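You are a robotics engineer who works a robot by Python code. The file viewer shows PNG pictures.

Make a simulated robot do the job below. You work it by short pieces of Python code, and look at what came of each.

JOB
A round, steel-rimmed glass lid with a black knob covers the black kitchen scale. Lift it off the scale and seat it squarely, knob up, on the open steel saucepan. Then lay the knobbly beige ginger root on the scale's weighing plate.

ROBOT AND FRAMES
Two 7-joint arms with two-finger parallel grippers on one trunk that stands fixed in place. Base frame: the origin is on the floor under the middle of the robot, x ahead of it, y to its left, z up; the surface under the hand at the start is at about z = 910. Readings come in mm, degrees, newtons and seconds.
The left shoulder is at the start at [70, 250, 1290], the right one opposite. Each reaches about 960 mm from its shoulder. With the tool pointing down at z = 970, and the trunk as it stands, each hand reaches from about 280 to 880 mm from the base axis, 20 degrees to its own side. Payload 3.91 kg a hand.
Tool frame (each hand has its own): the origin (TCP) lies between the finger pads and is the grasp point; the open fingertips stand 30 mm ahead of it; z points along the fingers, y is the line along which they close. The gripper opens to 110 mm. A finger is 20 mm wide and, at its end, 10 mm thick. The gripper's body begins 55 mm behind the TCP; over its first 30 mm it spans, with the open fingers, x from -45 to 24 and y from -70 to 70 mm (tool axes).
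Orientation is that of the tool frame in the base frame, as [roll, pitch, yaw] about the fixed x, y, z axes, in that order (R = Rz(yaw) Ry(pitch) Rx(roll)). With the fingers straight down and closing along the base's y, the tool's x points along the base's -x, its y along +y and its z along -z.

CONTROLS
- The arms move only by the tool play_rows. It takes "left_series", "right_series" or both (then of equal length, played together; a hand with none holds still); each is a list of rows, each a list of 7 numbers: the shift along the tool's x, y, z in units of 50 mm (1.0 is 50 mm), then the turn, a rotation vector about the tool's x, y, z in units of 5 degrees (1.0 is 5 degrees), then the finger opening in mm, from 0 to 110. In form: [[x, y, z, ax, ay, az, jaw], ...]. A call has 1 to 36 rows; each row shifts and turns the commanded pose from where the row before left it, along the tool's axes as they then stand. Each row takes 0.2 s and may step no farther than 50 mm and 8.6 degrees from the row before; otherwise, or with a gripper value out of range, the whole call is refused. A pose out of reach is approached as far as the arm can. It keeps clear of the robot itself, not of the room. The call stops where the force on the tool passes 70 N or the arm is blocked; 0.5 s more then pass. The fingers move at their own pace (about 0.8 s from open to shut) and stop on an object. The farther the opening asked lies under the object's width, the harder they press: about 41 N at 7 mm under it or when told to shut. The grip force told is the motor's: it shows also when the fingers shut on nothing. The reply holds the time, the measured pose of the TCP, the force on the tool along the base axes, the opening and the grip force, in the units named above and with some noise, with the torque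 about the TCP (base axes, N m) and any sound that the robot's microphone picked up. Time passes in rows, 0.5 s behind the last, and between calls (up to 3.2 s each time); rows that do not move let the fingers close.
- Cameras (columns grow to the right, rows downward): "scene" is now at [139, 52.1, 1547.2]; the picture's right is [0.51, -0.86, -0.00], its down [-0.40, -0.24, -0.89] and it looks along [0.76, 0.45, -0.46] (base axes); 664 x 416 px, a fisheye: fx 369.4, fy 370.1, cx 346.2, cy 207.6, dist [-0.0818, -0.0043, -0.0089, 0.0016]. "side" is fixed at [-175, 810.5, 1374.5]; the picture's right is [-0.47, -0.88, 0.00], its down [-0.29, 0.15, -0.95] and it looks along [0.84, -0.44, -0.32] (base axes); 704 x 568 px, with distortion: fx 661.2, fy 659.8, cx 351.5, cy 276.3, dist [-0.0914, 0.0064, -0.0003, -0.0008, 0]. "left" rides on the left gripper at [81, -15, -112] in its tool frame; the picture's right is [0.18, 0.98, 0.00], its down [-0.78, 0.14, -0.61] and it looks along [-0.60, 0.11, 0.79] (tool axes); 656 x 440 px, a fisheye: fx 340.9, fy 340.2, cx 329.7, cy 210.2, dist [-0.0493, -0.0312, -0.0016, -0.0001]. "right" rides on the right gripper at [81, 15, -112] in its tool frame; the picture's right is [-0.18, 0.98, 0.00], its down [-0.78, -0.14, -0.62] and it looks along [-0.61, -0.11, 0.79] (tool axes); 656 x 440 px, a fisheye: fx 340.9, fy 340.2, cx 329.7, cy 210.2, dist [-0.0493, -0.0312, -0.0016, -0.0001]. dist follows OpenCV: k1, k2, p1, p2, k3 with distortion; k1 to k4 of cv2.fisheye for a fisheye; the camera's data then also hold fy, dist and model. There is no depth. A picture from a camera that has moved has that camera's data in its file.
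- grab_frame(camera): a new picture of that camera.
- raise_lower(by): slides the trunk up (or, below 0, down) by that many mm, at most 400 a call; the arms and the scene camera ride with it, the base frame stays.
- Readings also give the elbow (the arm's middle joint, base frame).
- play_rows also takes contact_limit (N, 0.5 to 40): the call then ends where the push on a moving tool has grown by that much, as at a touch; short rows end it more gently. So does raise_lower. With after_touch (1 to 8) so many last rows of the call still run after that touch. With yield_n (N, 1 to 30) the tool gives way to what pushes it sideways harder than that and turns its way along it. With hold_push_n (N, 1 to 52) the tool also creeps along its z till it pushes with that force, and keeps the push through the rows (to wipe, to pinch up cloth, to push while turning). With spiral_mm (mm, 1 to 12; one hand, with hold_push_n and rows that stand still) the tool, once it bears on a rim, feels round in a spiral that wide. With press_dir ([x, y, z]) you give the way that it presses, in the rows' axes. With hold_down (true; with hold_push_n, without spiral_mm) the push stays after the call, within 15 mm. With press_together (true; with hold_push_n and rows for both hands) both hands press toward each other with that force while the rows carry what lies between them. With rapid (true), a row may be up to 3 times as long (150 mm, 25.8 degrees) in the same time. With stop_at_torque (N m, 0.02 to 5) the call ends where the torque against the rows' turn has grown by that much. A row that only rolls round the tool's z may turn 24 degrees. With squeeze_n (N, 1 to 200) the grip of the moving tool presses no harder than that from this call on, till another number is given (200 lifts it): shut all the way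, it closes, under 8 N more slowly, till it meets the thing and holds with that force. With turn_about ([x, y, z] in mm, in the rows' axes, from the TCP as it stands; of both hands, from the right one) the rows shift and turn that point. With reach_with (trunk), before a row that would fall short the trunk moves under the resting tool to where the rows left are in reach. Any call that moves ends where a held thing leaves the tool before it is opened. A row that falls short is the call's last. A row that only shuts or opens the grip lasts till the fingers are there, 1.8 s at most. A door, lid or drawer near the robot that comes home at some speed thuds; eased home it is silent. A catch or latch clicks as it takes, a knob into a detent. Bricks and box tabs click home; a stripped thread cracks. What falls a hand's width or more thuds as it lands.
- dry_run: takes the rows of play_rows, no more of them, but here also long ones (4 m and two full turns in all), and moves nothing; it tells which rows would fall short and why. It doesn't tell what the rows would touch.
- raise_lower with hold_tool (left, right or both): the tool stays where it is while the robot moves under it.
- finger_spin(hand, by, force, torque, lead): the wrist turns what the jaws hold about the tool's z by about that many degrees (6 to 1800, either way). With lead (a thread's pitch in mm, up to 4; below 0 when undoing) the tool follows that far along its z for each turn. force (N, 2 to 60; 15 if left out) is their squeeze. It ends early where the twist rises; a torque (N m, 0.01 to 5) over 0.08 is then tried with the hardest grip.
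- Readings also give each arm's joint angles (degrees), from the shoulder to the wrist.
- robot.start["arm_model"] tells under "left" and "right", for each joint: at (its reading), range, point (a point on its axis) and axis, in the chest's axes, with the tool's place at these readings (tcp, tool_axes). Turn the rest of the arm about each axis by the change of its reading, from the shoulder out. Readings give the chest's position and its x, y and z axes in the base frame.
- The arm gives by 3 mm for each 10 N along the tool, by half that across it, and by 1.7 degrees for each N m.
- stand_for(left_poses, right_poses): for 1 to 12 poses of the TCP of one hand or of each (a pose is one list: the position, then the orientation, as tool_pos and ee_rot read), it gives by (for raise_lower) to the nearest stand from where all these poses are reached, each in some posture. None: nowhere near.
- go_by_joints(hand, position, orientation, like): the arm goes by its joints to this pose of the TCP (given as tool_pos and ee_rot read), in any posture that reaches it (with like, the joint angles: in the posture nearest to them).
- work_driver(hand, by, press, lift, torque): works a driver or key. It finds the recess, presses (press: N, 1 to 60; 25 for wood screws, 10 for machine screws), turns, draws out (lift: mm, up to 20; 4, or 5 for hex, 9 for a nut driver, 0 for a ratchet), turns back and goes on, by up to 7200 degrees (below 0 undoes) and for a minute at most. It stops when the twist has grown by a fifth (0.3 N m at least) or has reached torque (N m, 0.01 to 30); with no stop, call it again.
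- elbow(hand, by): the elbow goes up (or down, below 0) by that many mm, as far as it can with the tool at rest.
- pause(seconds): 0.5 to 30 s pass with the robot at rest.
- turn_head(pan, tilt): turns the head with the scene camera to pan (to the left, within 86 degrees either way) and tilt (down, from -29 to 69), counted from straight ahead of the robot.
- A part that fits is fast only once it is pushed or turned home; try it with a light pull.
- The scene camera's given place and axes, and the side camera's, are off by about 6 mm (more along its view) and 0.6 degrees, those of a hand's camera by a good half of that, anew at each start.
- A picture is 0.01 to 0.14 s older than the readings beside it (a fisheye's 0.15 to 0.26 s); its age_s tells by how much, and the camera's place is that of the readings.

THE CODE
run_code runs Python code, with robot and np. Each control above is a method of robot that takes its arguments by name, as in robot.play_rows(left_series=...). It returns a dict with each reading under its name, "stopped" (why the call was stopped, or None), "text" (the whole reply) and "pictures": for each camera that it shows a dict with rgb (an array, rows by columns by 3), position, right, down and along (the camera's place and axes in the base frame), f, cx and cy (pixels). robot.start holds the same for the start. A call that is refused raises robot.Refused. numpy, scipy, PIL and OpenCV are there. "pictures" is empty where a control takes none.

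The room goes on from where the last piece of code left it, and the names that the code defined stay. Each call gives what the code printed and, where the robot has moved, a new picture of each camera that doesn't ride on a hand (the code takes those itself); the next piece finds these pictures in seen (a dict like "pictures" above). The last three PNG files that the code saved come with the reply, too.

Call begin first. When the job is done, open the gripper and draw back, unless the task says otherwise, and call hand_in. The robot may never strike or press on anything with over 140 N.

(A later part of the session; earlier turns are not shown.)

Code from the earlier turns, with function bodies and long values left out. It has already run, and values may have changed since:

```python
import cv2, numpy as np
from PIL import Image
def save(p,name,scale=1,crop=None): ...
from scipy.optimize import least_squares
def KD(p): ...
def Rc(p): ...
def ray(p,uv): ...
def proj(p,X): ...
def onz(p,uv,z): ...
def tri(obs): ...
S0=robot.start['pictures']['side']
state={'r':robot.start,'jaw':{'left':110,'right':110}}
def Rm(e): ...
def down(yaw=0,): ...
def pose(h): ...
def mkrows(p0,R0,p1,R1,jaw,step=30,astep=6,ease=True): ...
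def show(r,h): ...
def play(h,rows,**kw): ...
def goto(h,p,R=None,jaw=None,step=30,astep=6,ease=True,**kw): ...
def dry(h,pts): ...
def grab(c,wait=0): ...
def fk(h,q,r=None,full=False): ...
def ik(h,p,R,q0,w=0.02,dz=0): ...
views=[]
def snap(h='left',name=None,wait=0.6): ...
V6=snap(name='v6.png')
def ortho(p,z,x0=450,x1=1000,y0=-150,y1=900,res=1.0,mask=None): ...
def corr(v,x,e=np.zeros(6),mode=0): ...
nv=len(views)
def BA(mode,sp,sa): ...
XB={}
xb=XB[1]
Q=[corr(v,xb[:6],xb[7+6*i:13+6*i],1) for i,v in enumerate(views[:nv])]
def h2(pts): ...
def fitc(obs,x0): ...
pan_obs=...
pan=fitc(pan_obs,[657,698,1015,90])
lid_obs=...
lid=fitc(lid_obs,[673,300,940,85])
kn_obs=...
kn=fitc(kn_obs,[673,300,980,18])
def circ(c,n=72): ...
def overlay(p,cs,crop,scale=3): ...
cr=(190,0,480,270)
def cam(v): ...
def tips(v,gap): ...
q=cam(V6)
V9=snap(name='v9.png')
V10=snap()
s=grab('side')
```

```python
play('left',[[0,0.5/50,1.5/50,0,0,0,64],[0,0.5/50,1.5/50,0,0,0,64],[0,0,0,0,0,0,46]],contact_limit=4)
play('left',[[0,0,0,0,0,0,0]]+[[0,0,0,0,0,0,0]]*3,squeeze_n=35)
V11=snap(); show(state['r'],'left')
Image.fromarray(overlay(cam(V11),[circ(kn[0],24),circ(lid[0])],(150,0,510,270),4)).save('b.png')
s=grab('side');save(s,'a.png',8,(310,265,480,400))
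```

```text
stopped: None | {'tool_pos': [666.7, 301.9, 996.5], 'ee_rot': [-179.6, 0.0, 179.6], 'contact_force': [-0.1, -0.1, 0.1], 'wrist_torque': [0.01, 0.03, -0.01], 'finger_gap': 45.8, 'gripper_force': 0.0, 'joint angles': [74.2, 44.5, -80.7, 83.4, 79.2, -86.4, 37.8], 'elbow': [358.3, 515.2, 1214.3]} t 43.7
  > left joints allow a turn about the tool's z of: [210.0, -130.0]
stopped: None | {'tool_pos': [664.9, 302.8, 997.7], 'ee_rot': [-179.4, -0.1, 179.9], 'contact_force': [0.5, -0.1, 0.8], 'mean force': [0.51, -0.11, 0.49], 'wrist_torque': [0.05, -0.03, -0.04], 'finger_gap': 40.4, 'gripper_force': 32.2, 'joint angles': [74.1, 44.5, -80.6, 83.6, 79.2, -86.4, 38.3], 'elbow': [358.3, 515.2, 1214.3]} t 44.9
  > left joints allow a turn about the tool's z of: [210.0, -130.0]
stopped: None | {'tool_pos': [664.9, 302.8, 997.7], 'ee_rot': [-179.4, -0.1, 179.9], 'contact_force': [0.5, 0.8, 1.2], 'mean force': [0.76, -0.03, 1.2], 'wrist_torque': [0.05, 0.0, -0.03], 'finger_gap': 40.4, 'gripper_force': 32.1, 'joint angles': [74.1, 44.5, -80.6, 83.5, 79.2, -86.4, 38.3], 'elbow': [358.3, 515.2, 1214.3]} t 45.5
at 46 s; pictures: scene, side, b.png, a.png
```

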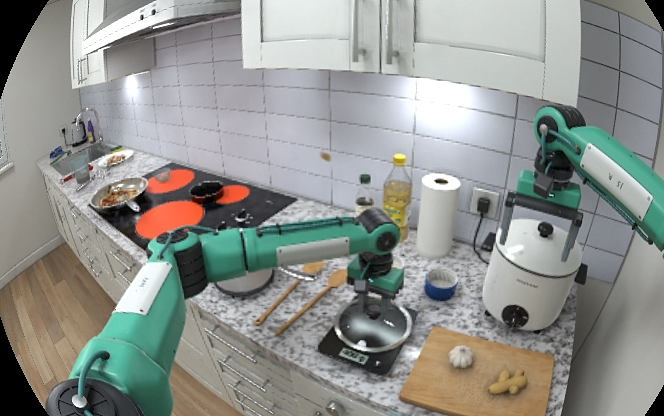

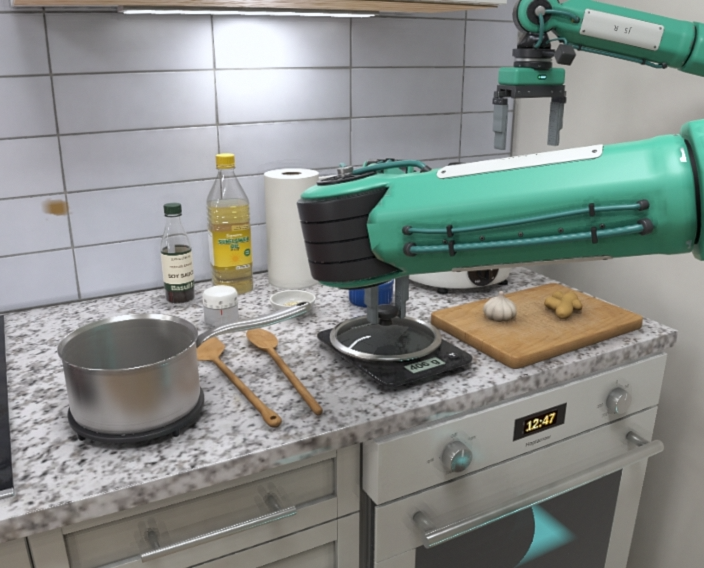

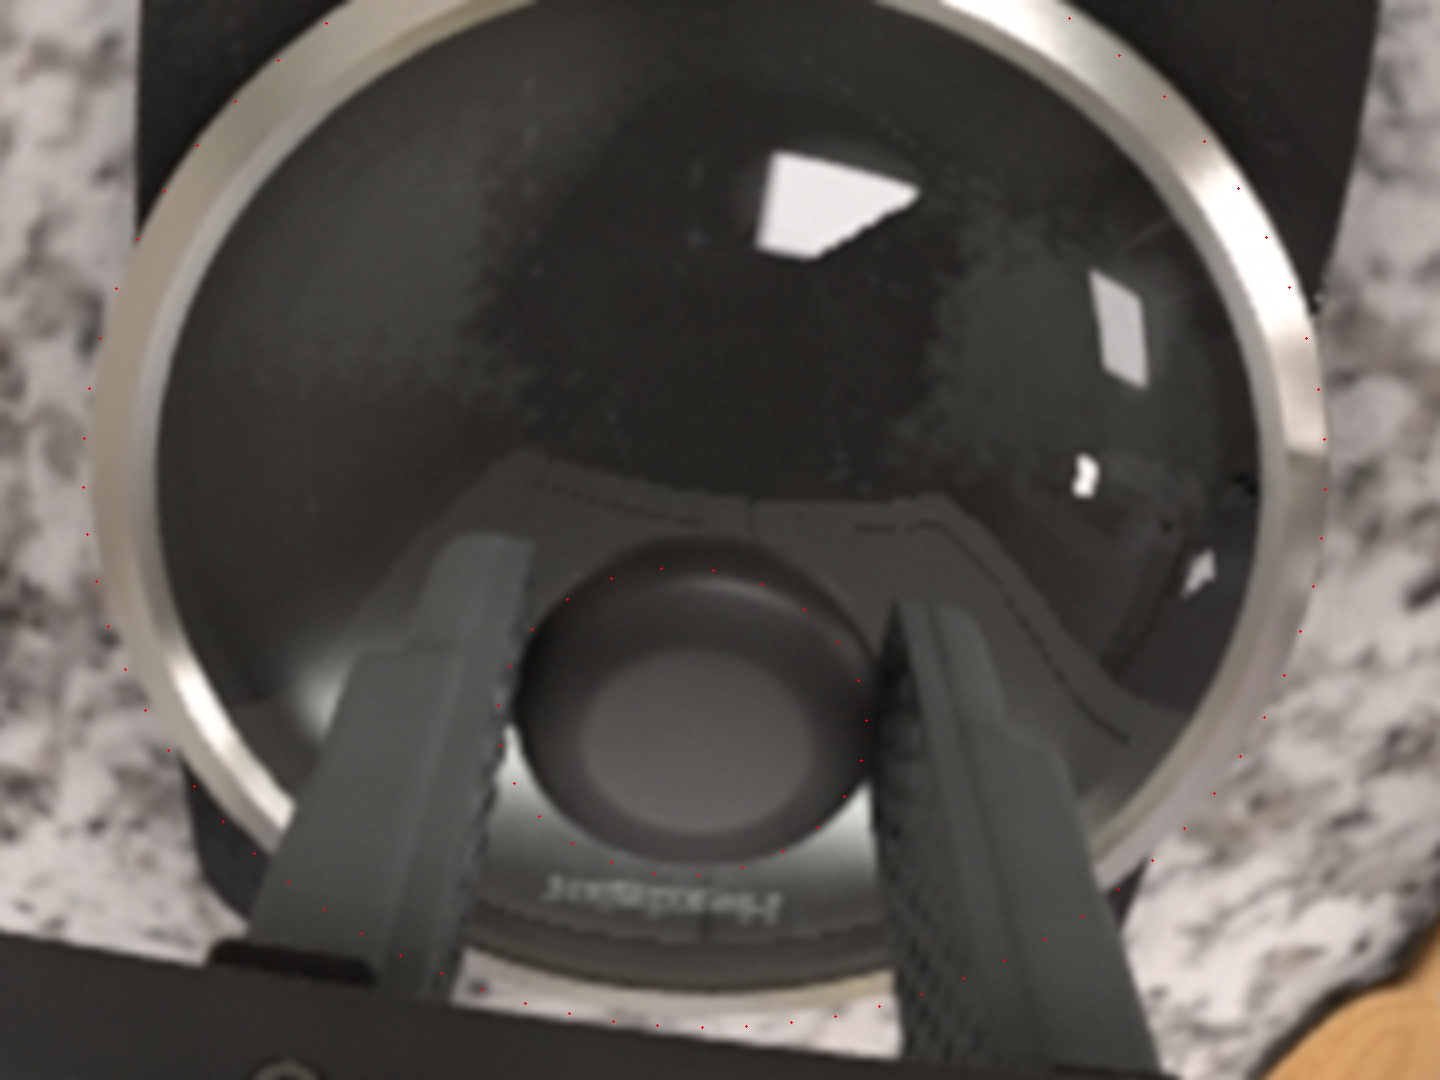

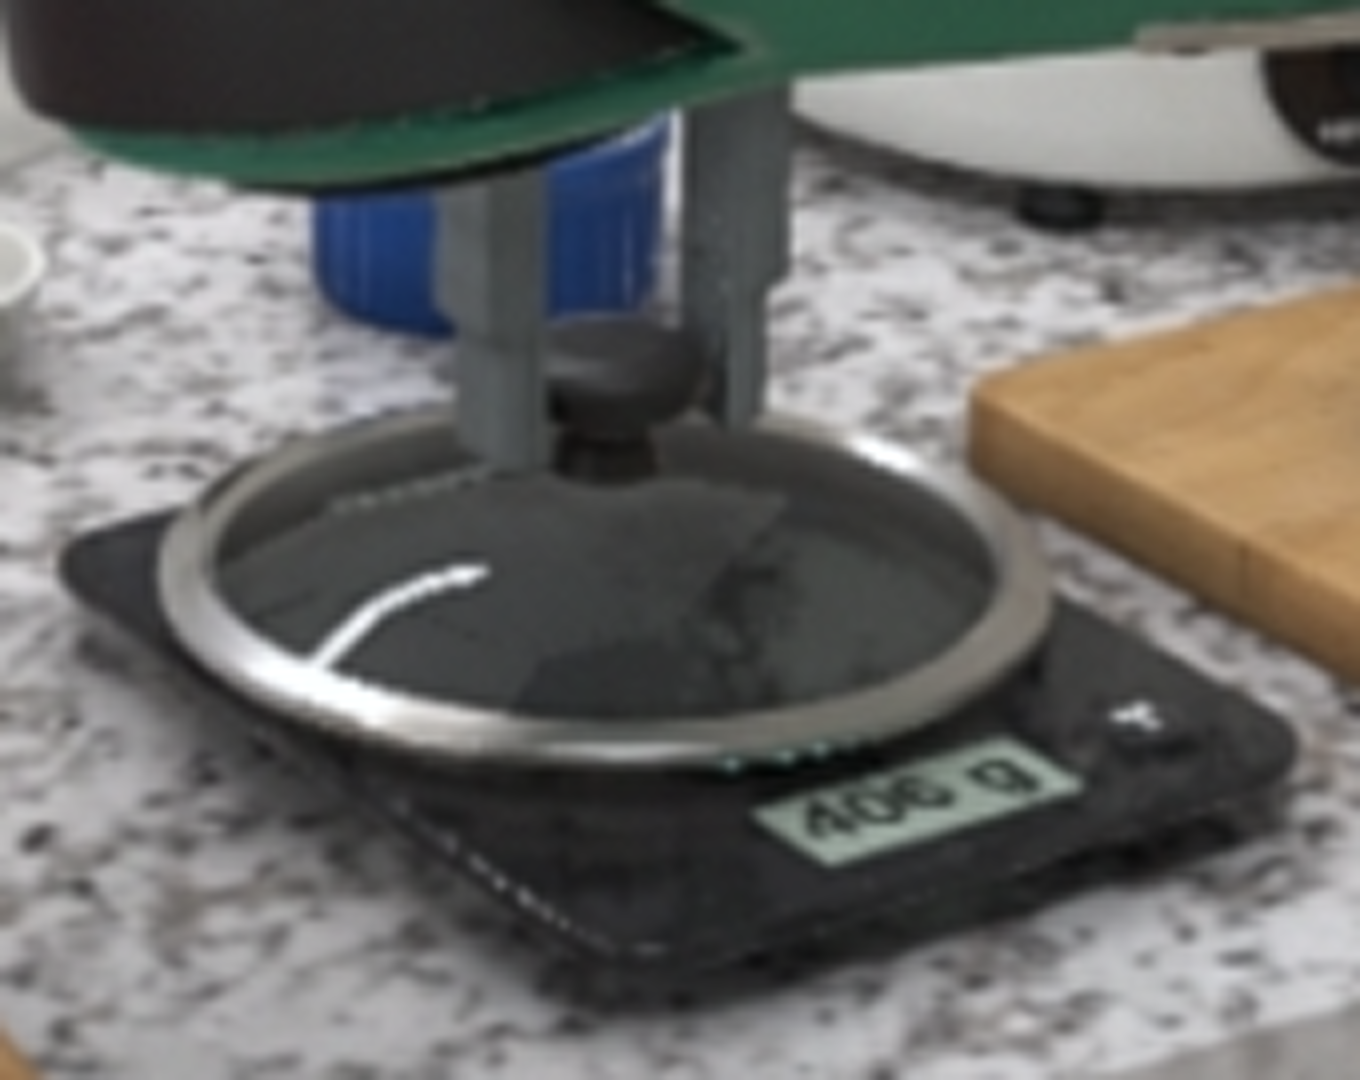

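```python
play('left',[[0,0,-z/50,0,0,0,0] for z in (2,3,5,5,5)])
V12=snap(); show(state['r'],'left')
goto('left',(665,302,1140),None,step=20)
V13=snap(); show(state['r'],'left')
Image.fromarray(np.hstack([overlay(cam(v),[],(150,0,510,270),2.5) for v in (V11,V13)])).save('b.png')
s=grab('side');save(s,'a.png',5,(260,185,520,400))
```

```text
stopped: None | {'tool_pos': [666.4, 301.7, 1016.3], 'ee_rot': [-179.3, -0.1, 180.0], 'contact_force': [0.3, -0.5, 0.2], 'wrist_torque': [-0.03, 0.03, 0.04], 'finger_gap': 42.0, 'gripper_force': 0.0, 'joint angles': [76.4, 44.9, -81.4, 84.3, 80.8, -87.5, 38.8], 'elbow': [362.0, 518.6, 1227.3]} t 47.0
  > left joints allow a turn about the tool's z of: [210.0, -130.0]
stopped: None | {'tool_pos': [665.9, 301.7, 1016.3], 'ee_rot': [-179.3, -0.2, 179.9], 'contact_force': [0.1, -0.5, -0.7], 'mean force': [-0.19, -0.04, -0.03], 'wrist_torque': [0.02, 0.02, 0.0], 'finger_gap': 24.5, 'gripper_force': 0.0, 'joint angles': [76.4, 45.0, -81.4, 84.4, 80.9, -87.6, 38.8], 'elbow': [357.4, 519.4, 1226.2]} t 47.7
stopped: stopped in row 1 (left hand): the held thing left the tool; the commanded pose is now the measured one | {'tool_pos': [665.2, 299.8, 1018.2], 'ee_rot': [-179.8, -0.1, 179.8], 'contact_force': [-0.4, 0.3, -0.4], 'wrist_torque': [0.0, 0.03, 0.03], 'finger_gap': 0.4, 'gripper_force': 17.2, 'joint angles': [76.5, 44.8, -81.4, 84.3, 80.6, -87.9, 38.9], 'elbow': [360.9, 516.1, 1226.3]} t 48.6
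  > left joints allow a turn about the tool's z of: [210.0, -130.0]
  > stopped in row 1 (left hand): the held thing left the tool; the commanded pose is now the measured one
stopped: None | {'tool_pos': [665.3, 299.7, 1018.3], 'ee_rot': [-179.8, -0.1, 179.8], 'contact_force': [0.2, -0.4, -1.2], 'mean force': [0.09, -0.2, -0.13], 'wrist_torque': [0.03, 0.01, 0.0], 'finger_gap': 0.4, 'gripper_force': 16.9, 'joint angles': [76.5, 44.8, -81.4, 84.3, 80.6, -87.9, 38.9], 'elbow': [360.9, 516.1, 1226.3]} t 49.2
at 49 s; pictures: scene, side, b.png, a.png
```

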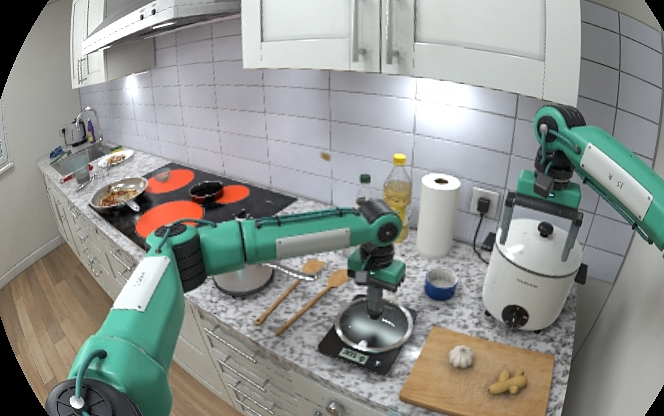

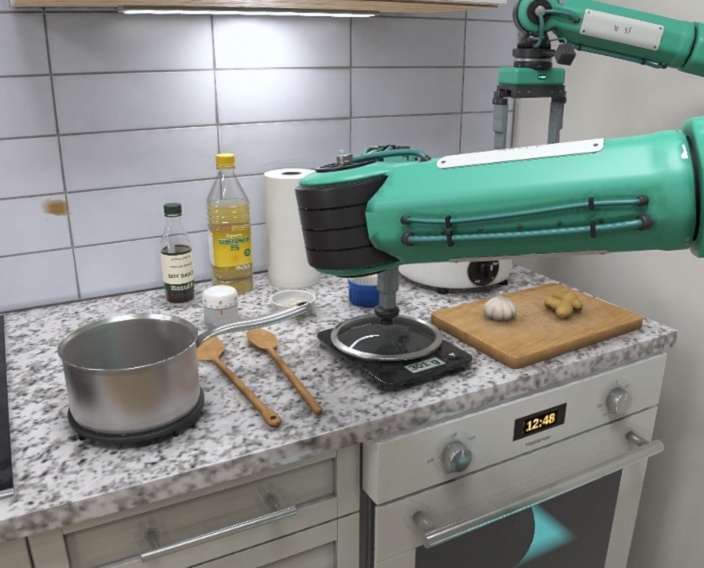

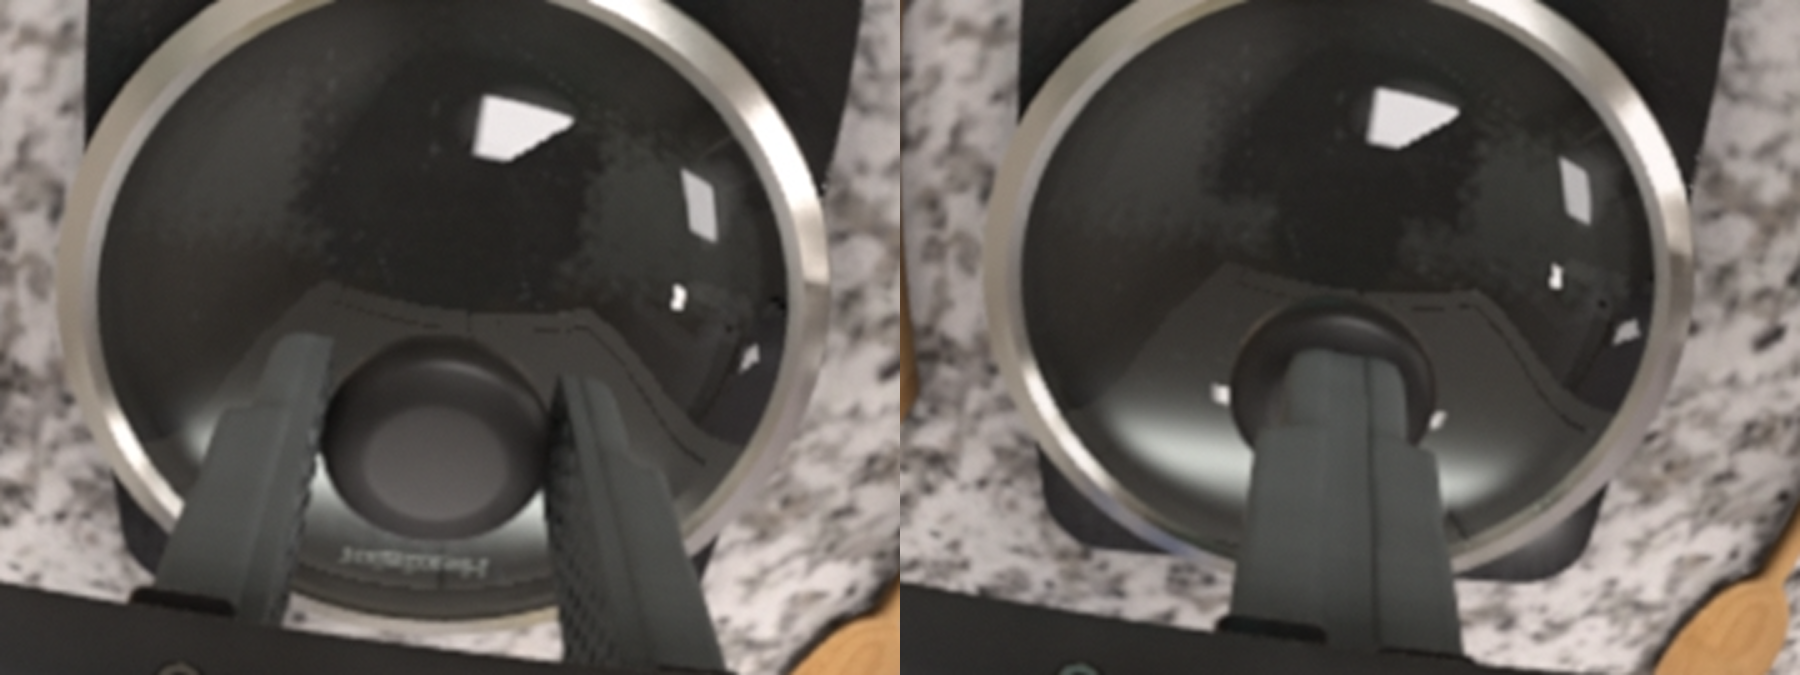

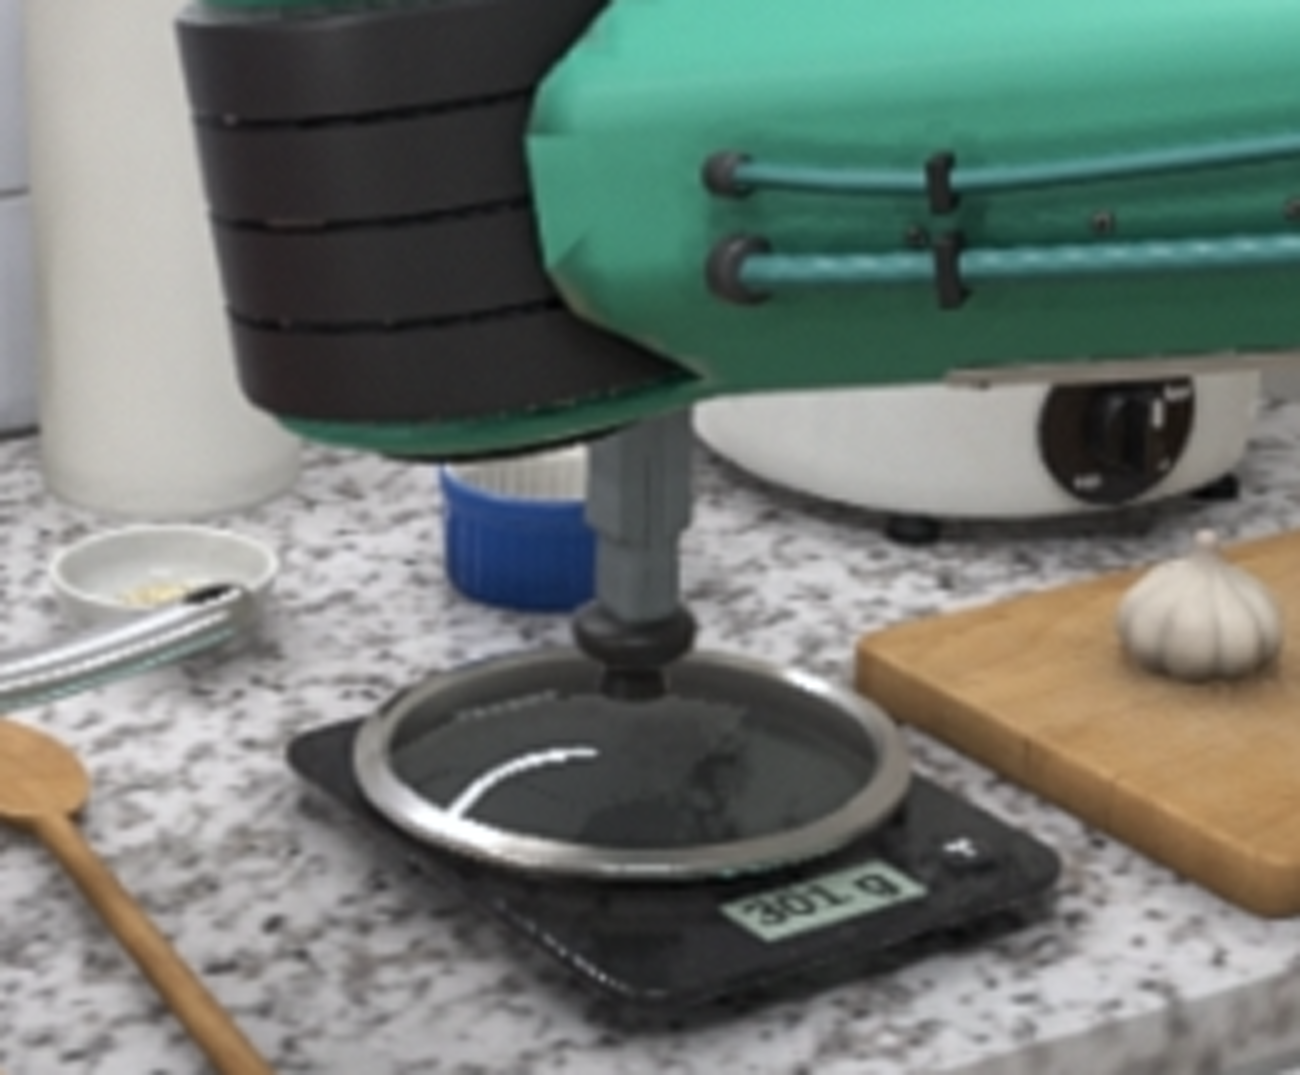

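```python
print(state['r']['text'])
play('left',[[0,0,-5/50,0,0,0,0],[0,0,-5/50,0,0,0,64],[0,0,0,0,0,0,64],[0,0,0,0,0,0,64]],squeeze_n=200)
V14=snap(); show(state['r'],'left')
Image.fromarray(np.hstack([overlay(cam(v),[circ(kn[0],24),circ(lid[0])],(150,0,510,270),2.5) for v in (V12,V14)])).save('b.png')
```

```text
time_s: 49.2
left_tool_pos: [665.3, 299.7, 1018.3]
left_ee_rot: [-179.8, -0.1, 179.8]
left_contact_force: [0.2, -0.4, -1.2]
left_mean force: [0.09, -0.2, -0.13]
left_wrist_torque: [0.03, 0.01, 0.0]
left_finger_gap: 0.4
left_gripper_force: 16.9
left_joint angles: [76.5, 44.8, -81.4, 84.3, 80.6, -87.9, 38.9]
left_elbow: [360.9, 516.1, 1226.3]
right_tool_pos: [693.1, 10.0, 1249.4]
right_ee_rot: [-179.9, 0.0, 180.0]
right_contact_force: [-0.8, -0.3, 0.0]
right_mean force: [-0.1, -0.23, -0.18]
right_wrist_torque: [0.02, 0.0, 0.0]
right_finger_gap: 110.1
right_gripper_force: 0.0
right_joint angles: [101.0, 6.8, -84.9, 60.6, -83.6, 100.8, -125.1]
right_elbow: [461.2, -278.9, 1369.1]
trunk travel left (down, up): [-728.0, 212.0]
chest position: [6.9, 2.6, 1293.3]
chest axes: [[1.0, 0.0, -0.0048], [0.0, 1.0, -0.0012], [0.0048, 0.0012, 1.0]]
head pan, tilt: [30.6, 27.4]
stopped: None | {'tool_pos': [665.3, 301.6, 1026.2], 'ee_rot': [-179.8, 0.0, 179.8], 'contact_force': [0.4, -0.2, -0.5], 'mean force': [0.01, 0.03, 0.09], 'wrist_torque': [0.02, 0.0, -0.02], 'finger_gap': 63.9, 'gripper_force': 0.1, 'joint angles': [77.1, 45.0, -81.0, 85.0, 80.9, -88.7, 39.2], 'elbow': [361.9, 518.6, 1229.8]} t 50.1
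  > left joints allow a turn about the tool's z of: [210.0, -130.0]
stopped: None | {'tool_pos': [665.2, 301.5, 1026.1], 'ee_rot': [-179.8, 0.0, 179.8], 'contact_force': [-0.1, 0.1, -0.5], 'mean force': [-0.08, -0.02, -0.12], 'wrist_torque': [0.0, -0.02, 0.03], 'finger_gap': 63.9, 'gripper_force': 0.0, 'joint angles': [77.1, 45.0, -81.0, 85.0, 80.9, -88.7, 39.2], 'elbow': [361.9, 518.6, 1229.8]} t 50.7
at 51 s; pictures: scene, side, b.png
```

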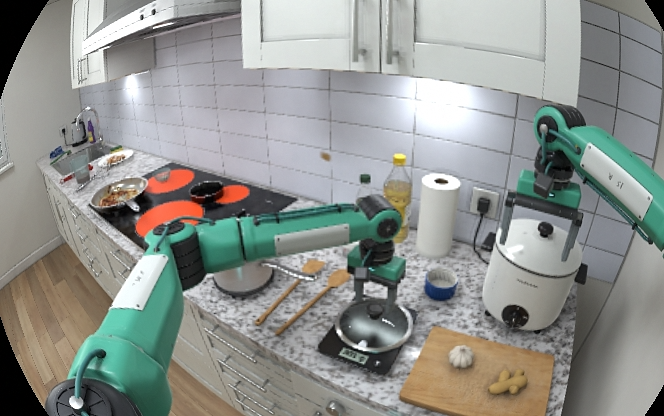

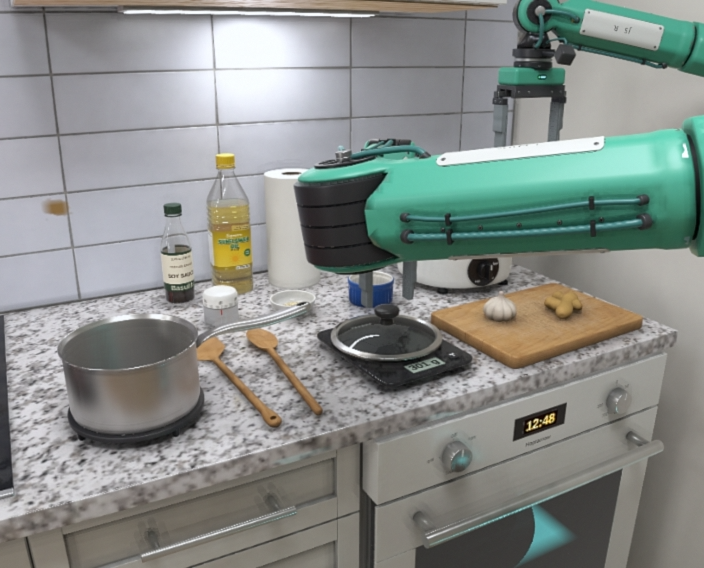

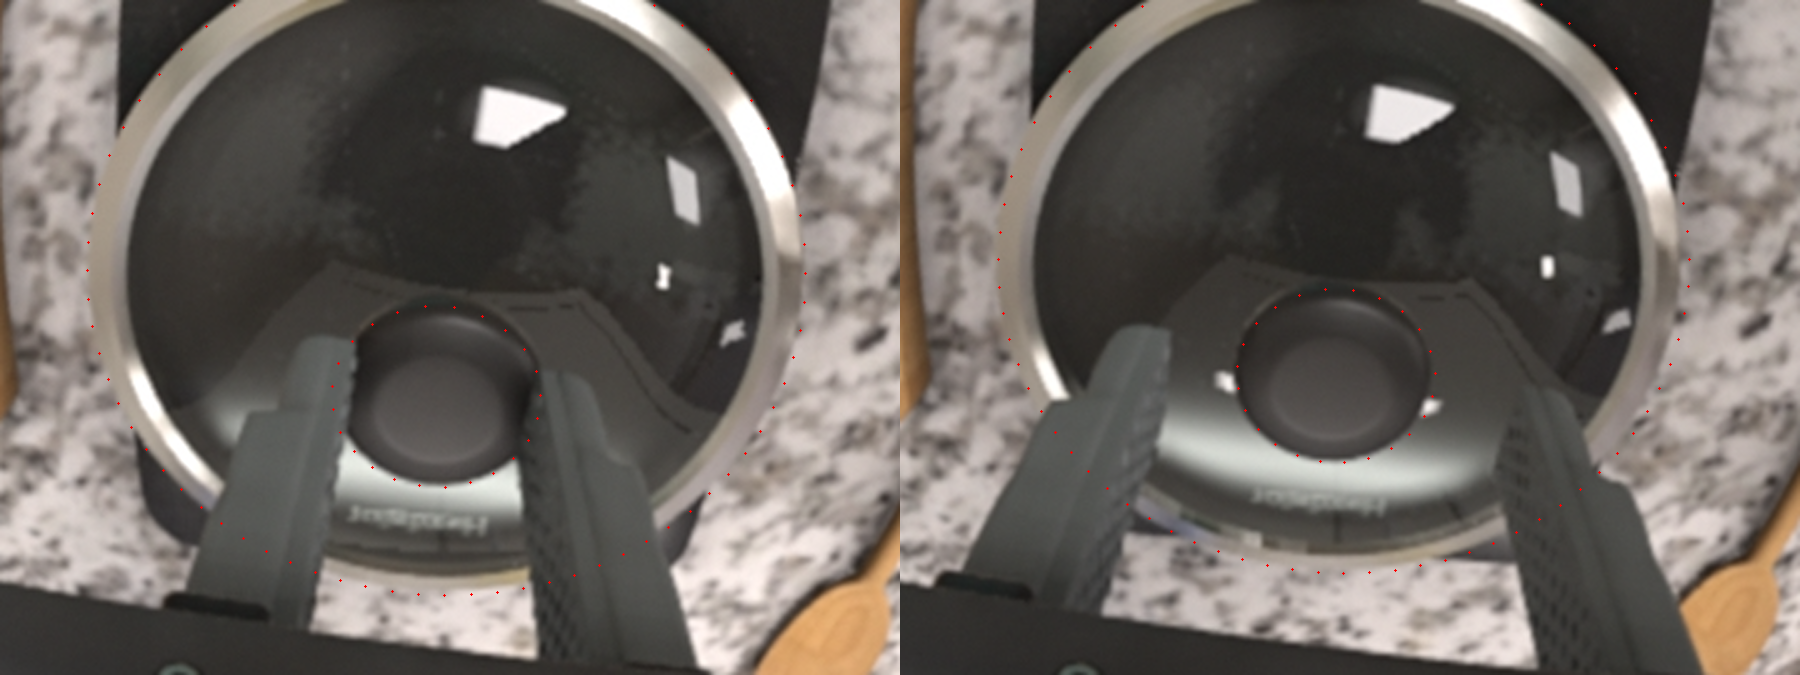

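```python
goto('left',(665,301,995),down(0),jaw=64,step=6,contact_limit=4)
play('left',[[0,0,0,0,0,0,48]]*2)
play('left',[[0,0,0,0,0,0,0]]*5)
V15=snap(wait=1.0); show(state['r'],'left')
s1=grab('side')
play('left',[[0,0,-1/50,0,0,0,0]]*4)
V16=snap(wait=1.0); show(state['r'],'left')
s2=grab('side')
Image.fromarray(np.hstack([overlay(cam(v),[],(150,0,510,270),2.5) for v in (V15,V16)])).save('b.png')
Image.fromarray(np.hstack([overlay(v,[],(310,265,480,400),5) for v in (s1,s2)])).save('a.png')
```

```text
stopped: None | {'tool_pos': [665.9, 299.6, 994.1], 'ee_rot': [-179.8, 0.0, 179.8], 'contact_force': [-0.3, -0.5, -0.8], 'wrist_torque': [0.07, 0.0, 0.0], 'finger_gap': 63.9, 'gripper_force': 0.1, 'joint angles': [74.5, 44.2, -81.5, 83.5, 79.2, -86.2, 38.7], 'elbow': [361.6, 515.4, 1217.0]} t 52.9
  > left joints allow a turn about the tool's z of: [210.0, -130.0]
stopped: None | {'tool_pos': [666.2, 300.0, 993.8], 'ee_rot': [179.8, -0.2, 179.9], 'contact_force': [0.0, 0.3, 0.2], 'mean force': [0.12, 0.17, 0.04], 'wrist_torque': [0.03, 0.03, 0.02], 'finger_gap': 47.9, 'gripper_force': 0.0, 'joint angles': [74.6, 44.0, -81.6, 83.2, 79.2, -86.6, 38.6], 'elbow': [362.6, 514.9, 1212.8]} t 53.6
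  > left joints allow a turn about the tool's z of: [210.0, -130.0]
stopped: None | {'tool_pos': [665.9, 300.0, 993.8], 'ee_rot': [179.7, -0.1, 179.9], 'contact_force': [-0.5, -1.4, 1.4], 'mean force': [-0.28, -0.84, 0.52], 'wrist_torque': [0.06, 0.01, -0.04], 'finger_gap': 39.9, 'gripper_force': 40.9, 'joint angles': [74.6, 44.1, -81.6, 83.4, 78.9, -86.4, 38.8], 'elbow': [360.5, 513.0, 1213.5]} t 55.2
  > left joints allow a turn about the tool's z of: [210.0, -130.0]
stopped: None | {'tool_pos': [665.9, 300.0, 993.8], 'ee_rot': [179.7, -0.1, 179.9], 'contact_force': [0.0, -0.8, 0.5], 'mean force': [-0.68, -0.69, 0.82], 'wrist_torque': [0.01, -0.03, -0.03], 'finger_gap': 39.9, 'gripper_force': 40.4, 'joint angles': [74.6, 44.1, -81.6, 83.4, 79.0, -86.4, 38.8], 'elbow': [360.5, 513.0, 1213.5]} t 56.2
stopped: None | {'tool_pos': [665.5, 299.6, 998.1], 'ee_rot': [179.8, -0.1, 179.9], 'contact_force': [-0.3, 0.4, -3.2], 'wrist_torque': [0.0, 0.01, 0.02], 'finger_gap': 39.9, 'gripper_force': 41.6, 'joint angles': [74.8, 44.2, -81.4, 83.6, 79.1, -86.7, 38.8], 'elbow': [359.8, 517.6, 1218.8]} t 57.2
  > left joints allow a turn about the tool's z of: [210.0, -130.0]
stopped: None | {'tool_pos': [665.7, 299.6, 998.0], 'ee_rot': [179.8, -0.1, 179.9], 'contact_force': [-0.2, -0.7, -3.0], 'mean force': [-0.13, 0.12, -2.86], 'wrist_torque': [0.01, 0.03, 0.0], 'finger_gap': 39.9, 'gripper_force': 40.8, 'joint angles': [74.8, 44.2, -81.4, 83.6, 79.1, -86.7, 38.8], 'elbow': [359.8, 517.6, 1218.8]} t 58.2
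at 58 s; pictures: scene, side, b.png, a.png
```

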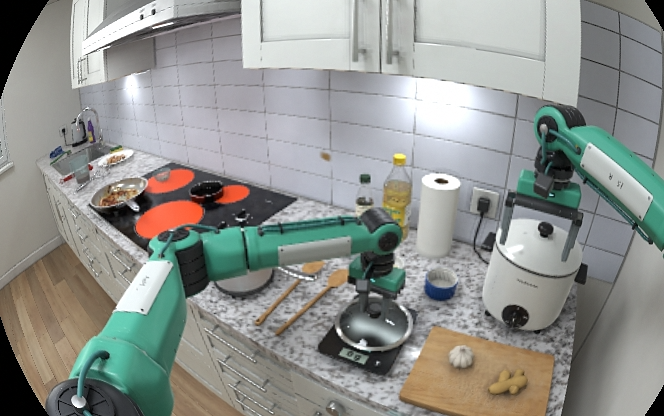

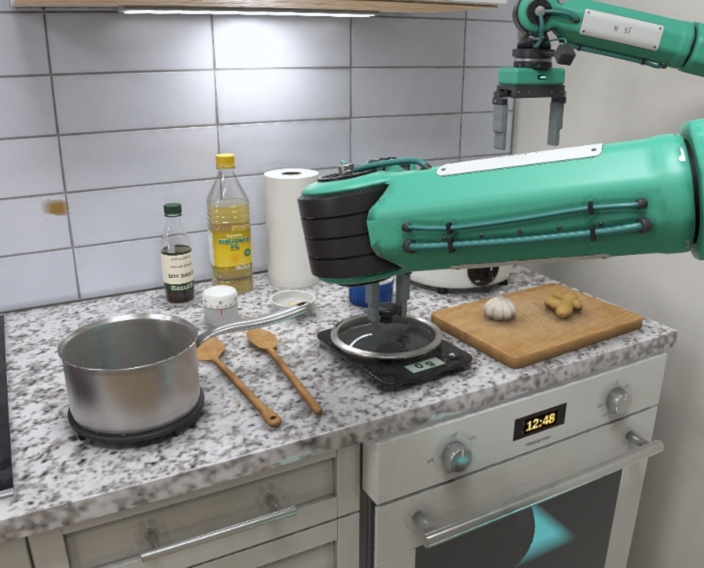

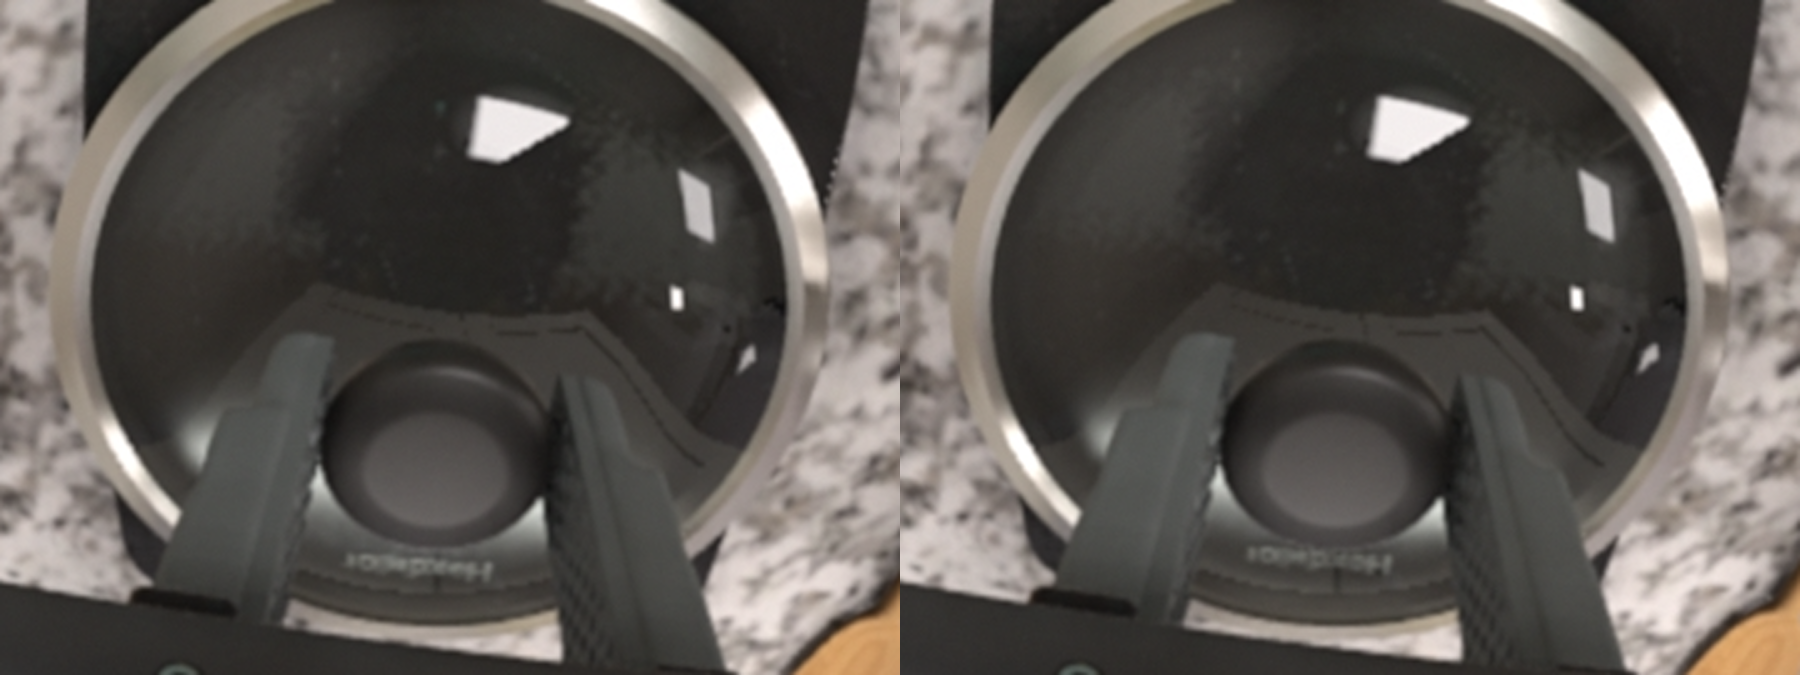

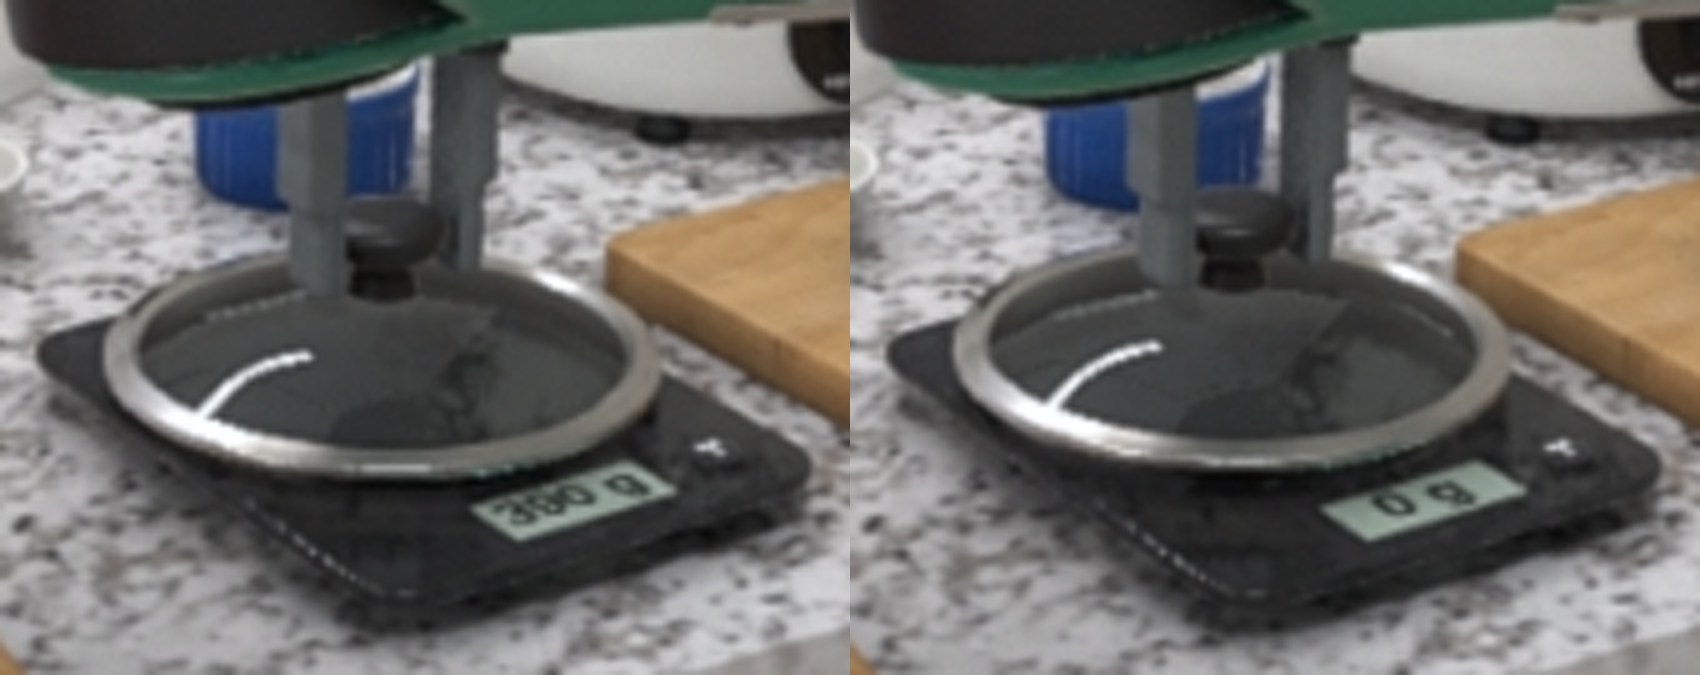

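```python
V17=snap(wait=5.0); show(state['r'],'left')
play('left',[[0,0,-z/50,0,0,0,0] for z in (1,2,3,3,2,1)])
V18=snap(wait=1.0); show(state['r'],'left')
Image.fromarray(np.hstack([overlay(cam(v),[],(150,0,510,270),2.5) for v in (V16,V18)])).save('b.png')
d=cv2.absdiff(V16['rgb'],V18['rgb']);Image.fromarray(cv2.resize(np.clip(d.astype(int)*4,0,255).astype(np.uint8),None,fx=2,fy=2)).save('a.png')
```

```text
stopped: None | {'tool_pos': [665.6, 299.6, 997.9], 'ee_rot': [179.8, -0.1, 179.9], 'contact_force': [-0.5, -0.9, -3.1], 'mean force': [0.07, 0.09, -3.07], 'wrist_torque': [0.02, -0.01, 0.01], 'finger_gap': 39.9, 'gripper_force': 40.5, 'joint angles': [74.8, 44.2, -81.4, 83.6, 79.1, -86.7, 38.8], 'elbow': [359.8, 517.6, 1218.8]} t 63.2
stopped: None | {'tool_pos': [666.0, 300.2, 1011.6], 'ee_rot': [179.8, -0.1, 179.9], 'contact_force': [-0.9, 0.2, -2.8], 'wrist_torque': [-0.02, -0.01, 0.01], 'finger_gap': 39.9, 'gripper_force': 41.1, 'joint angles': [75.7, 44.4, -80.8, 84.1, 79.6, -88.0, 39.0], 'elbow': [361.6, 517.7, 1220.8]} t 64.6
  > left joints allow a turn about the tool's z of: [210.0, -130.0]
stopped: None | {'tool_pos': [666.1, 300.0, 1011.4], 'ee_rot': [179.8, -0.1, 179.9], 'contact_force': [-0.3, 0.9, -2.4], 'mean force': [-0.03, -0.05, -3.19], 'wrist_torque': [-0.03, 0.02, 0.01], 'finger_gap': 39.9, 'gripper_force': 41.1, 'joint angles': [75.6, 44.4, -80.8, 84.1, 79.6, -88.0, 39.0], 'elbow': [361.6, 517.7, 1220.8]} t 65.6
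at 66 s; pictures: scene, side, b.png, a.png
```

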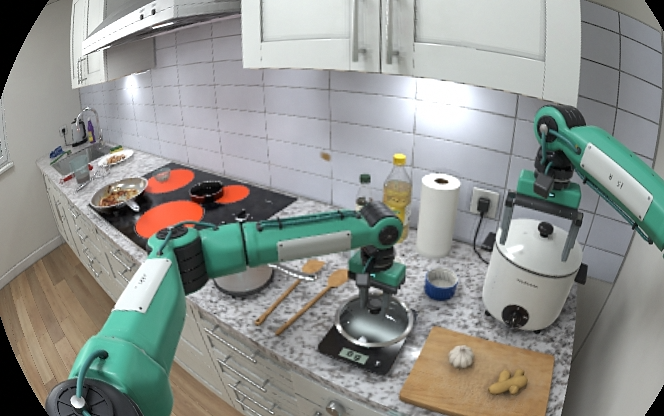

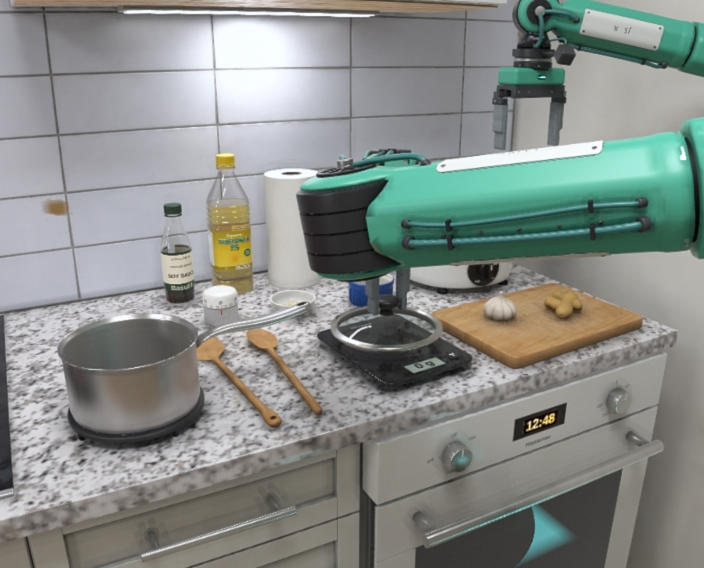

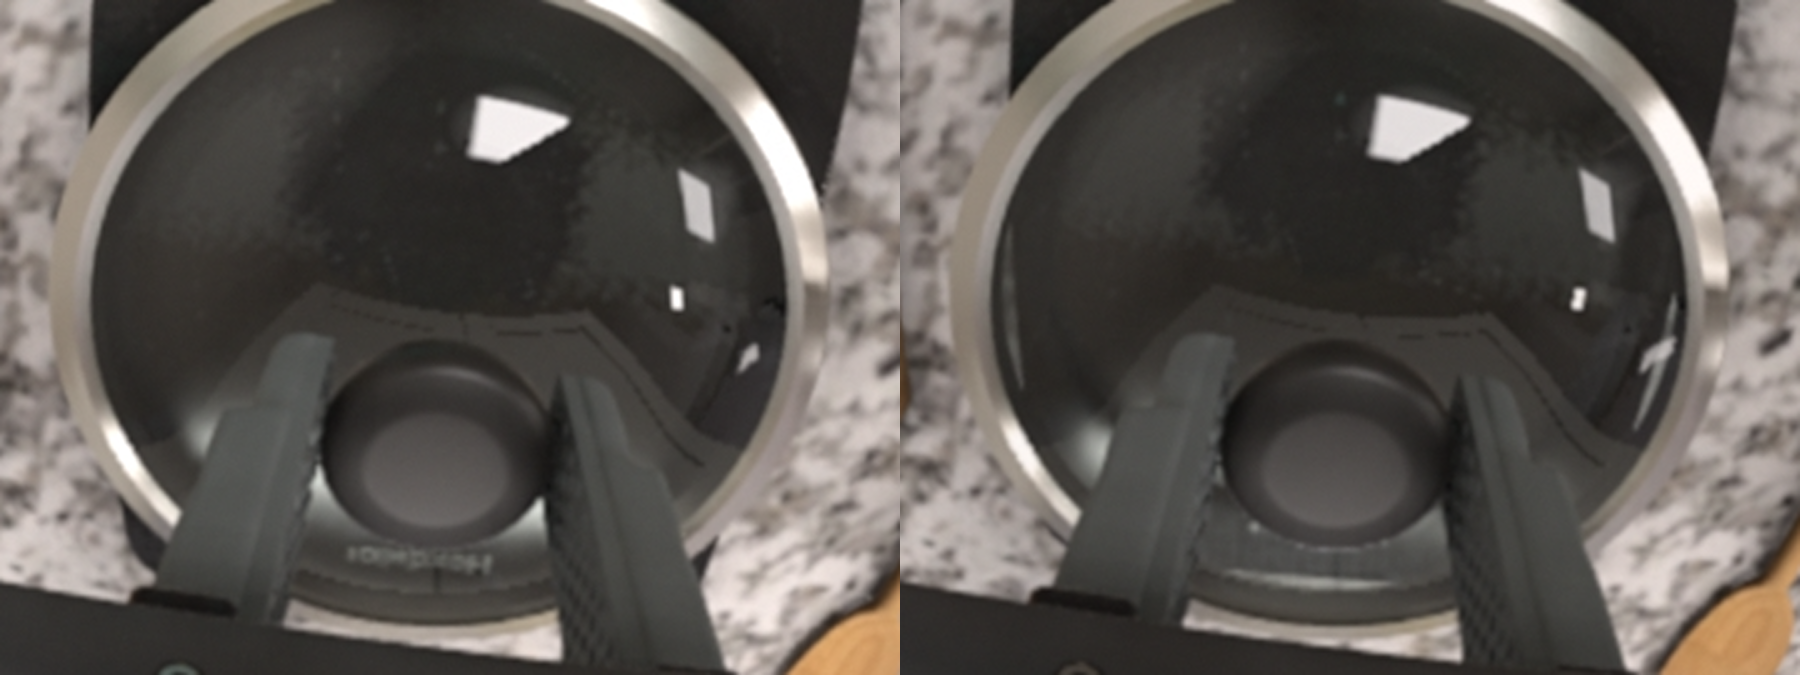

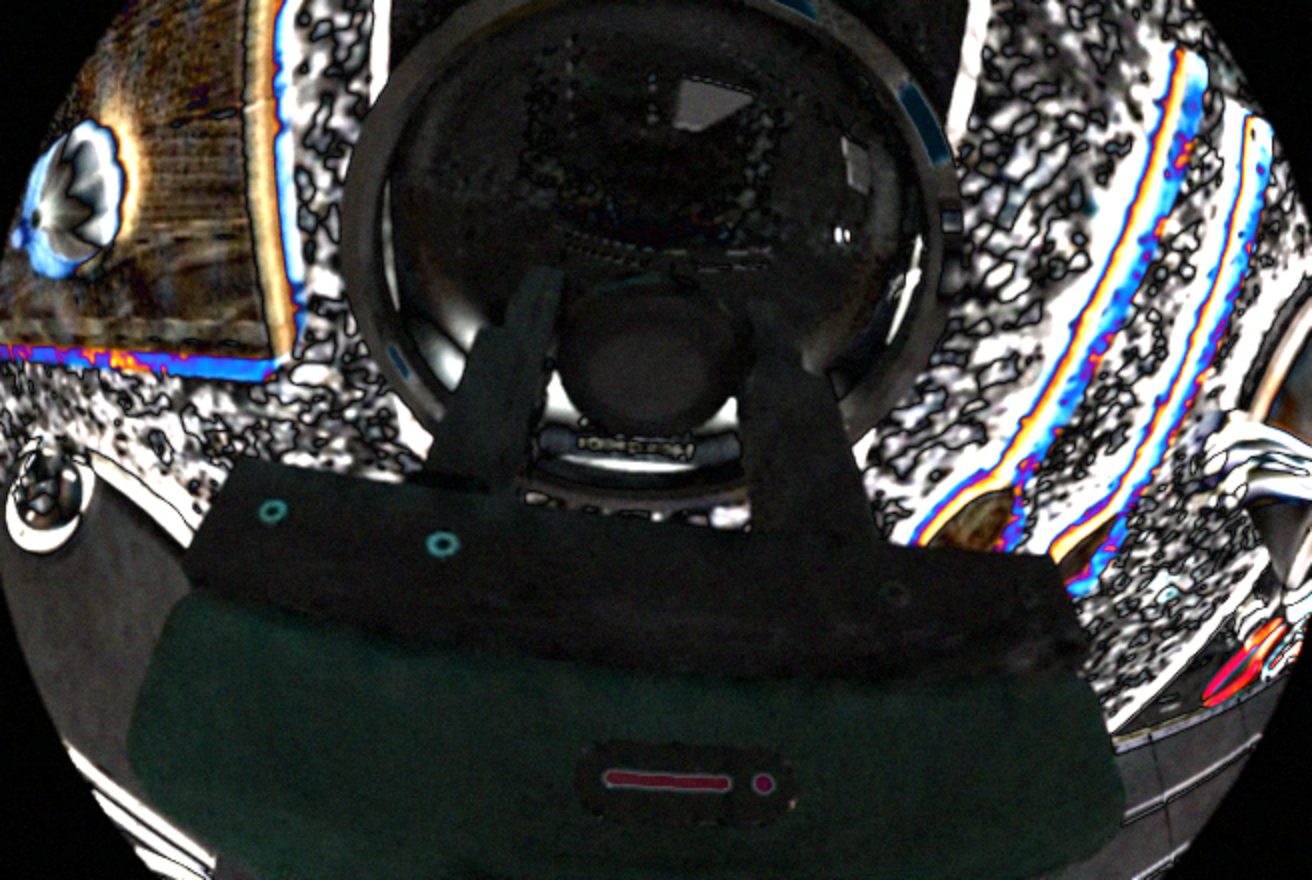

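```python
r=goto('left',(665,300,1135),down(0),step=15)
assert r['stopped'] is None and r['left_finger_gap']>38
r=goto('left',(649,699,1125),down(0),step=22)
V19=snap(wait=1.0,name='v.png'); show(state['r'],'left')
s=grab('side');save(s,'a.png',5,(20,220,300,460))
```

```text
stopped: None | {'tool_pos': [665.3, 301.0, 1136.3], 'ee_rot': [179.8, -0.1, -179.5], 'contact_force': [-1.2, -0.2, -2.3], 'wrist_torque': [0.02, 0.03, 0.01], 'finger_gap': 39.9, 'gripper_force': 41.0, 'joint angles': [85.3, 45.1, -77.6, 85.9, 85.8, -98.8, 40.5], 'elbow': [366.0, 519.4, 1274.1]} t 68.5
  > left joints allow a turn about the tool's z of: [210.0, -130.0]
stopped: None | {'tool_pos': [651.6, 698.9, 1121.7], 'ee_rot': [-179.9, 0.0, -180.0], 'contact_force': [-0.2, 0.3, -2.8], 'wrist_torque': [0.02, 0.05, 0.01], 'finger_gap': 39.9, 'gripper_force': 40.5, 'joint angles': [84.8, 58.8, -74.6, 44.8, 80.4, -95.4, -15.0], 'elbow': [293.6, 581.8, 1283.6]} t 74.5
  > left joints allow a turn about the tool's z of: [150.0, -190.0]
stopped: None | {'tool_pos': [651.4, 699.0, 1121.4], 'ee_rot': [-179.9, -0.1, -180.0], 'contact_force': [-0.3, 0.5, -2.5], 'mean force': [-0.17, 0.0, -2.97], 'wrist_torque': [0.01, 0.03, -0.02], 'finger_gap': 39.9, 'gripper_force': 40.3, 'joint angles': [84.8, 58.8, -74.6, 44.8, 80.4, -95.4, -15.0], 'elbow': [293.6, 581.8, 1283.6]} t 75.5
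at 76 s; pictures: scene, side, v.png, a.png
```

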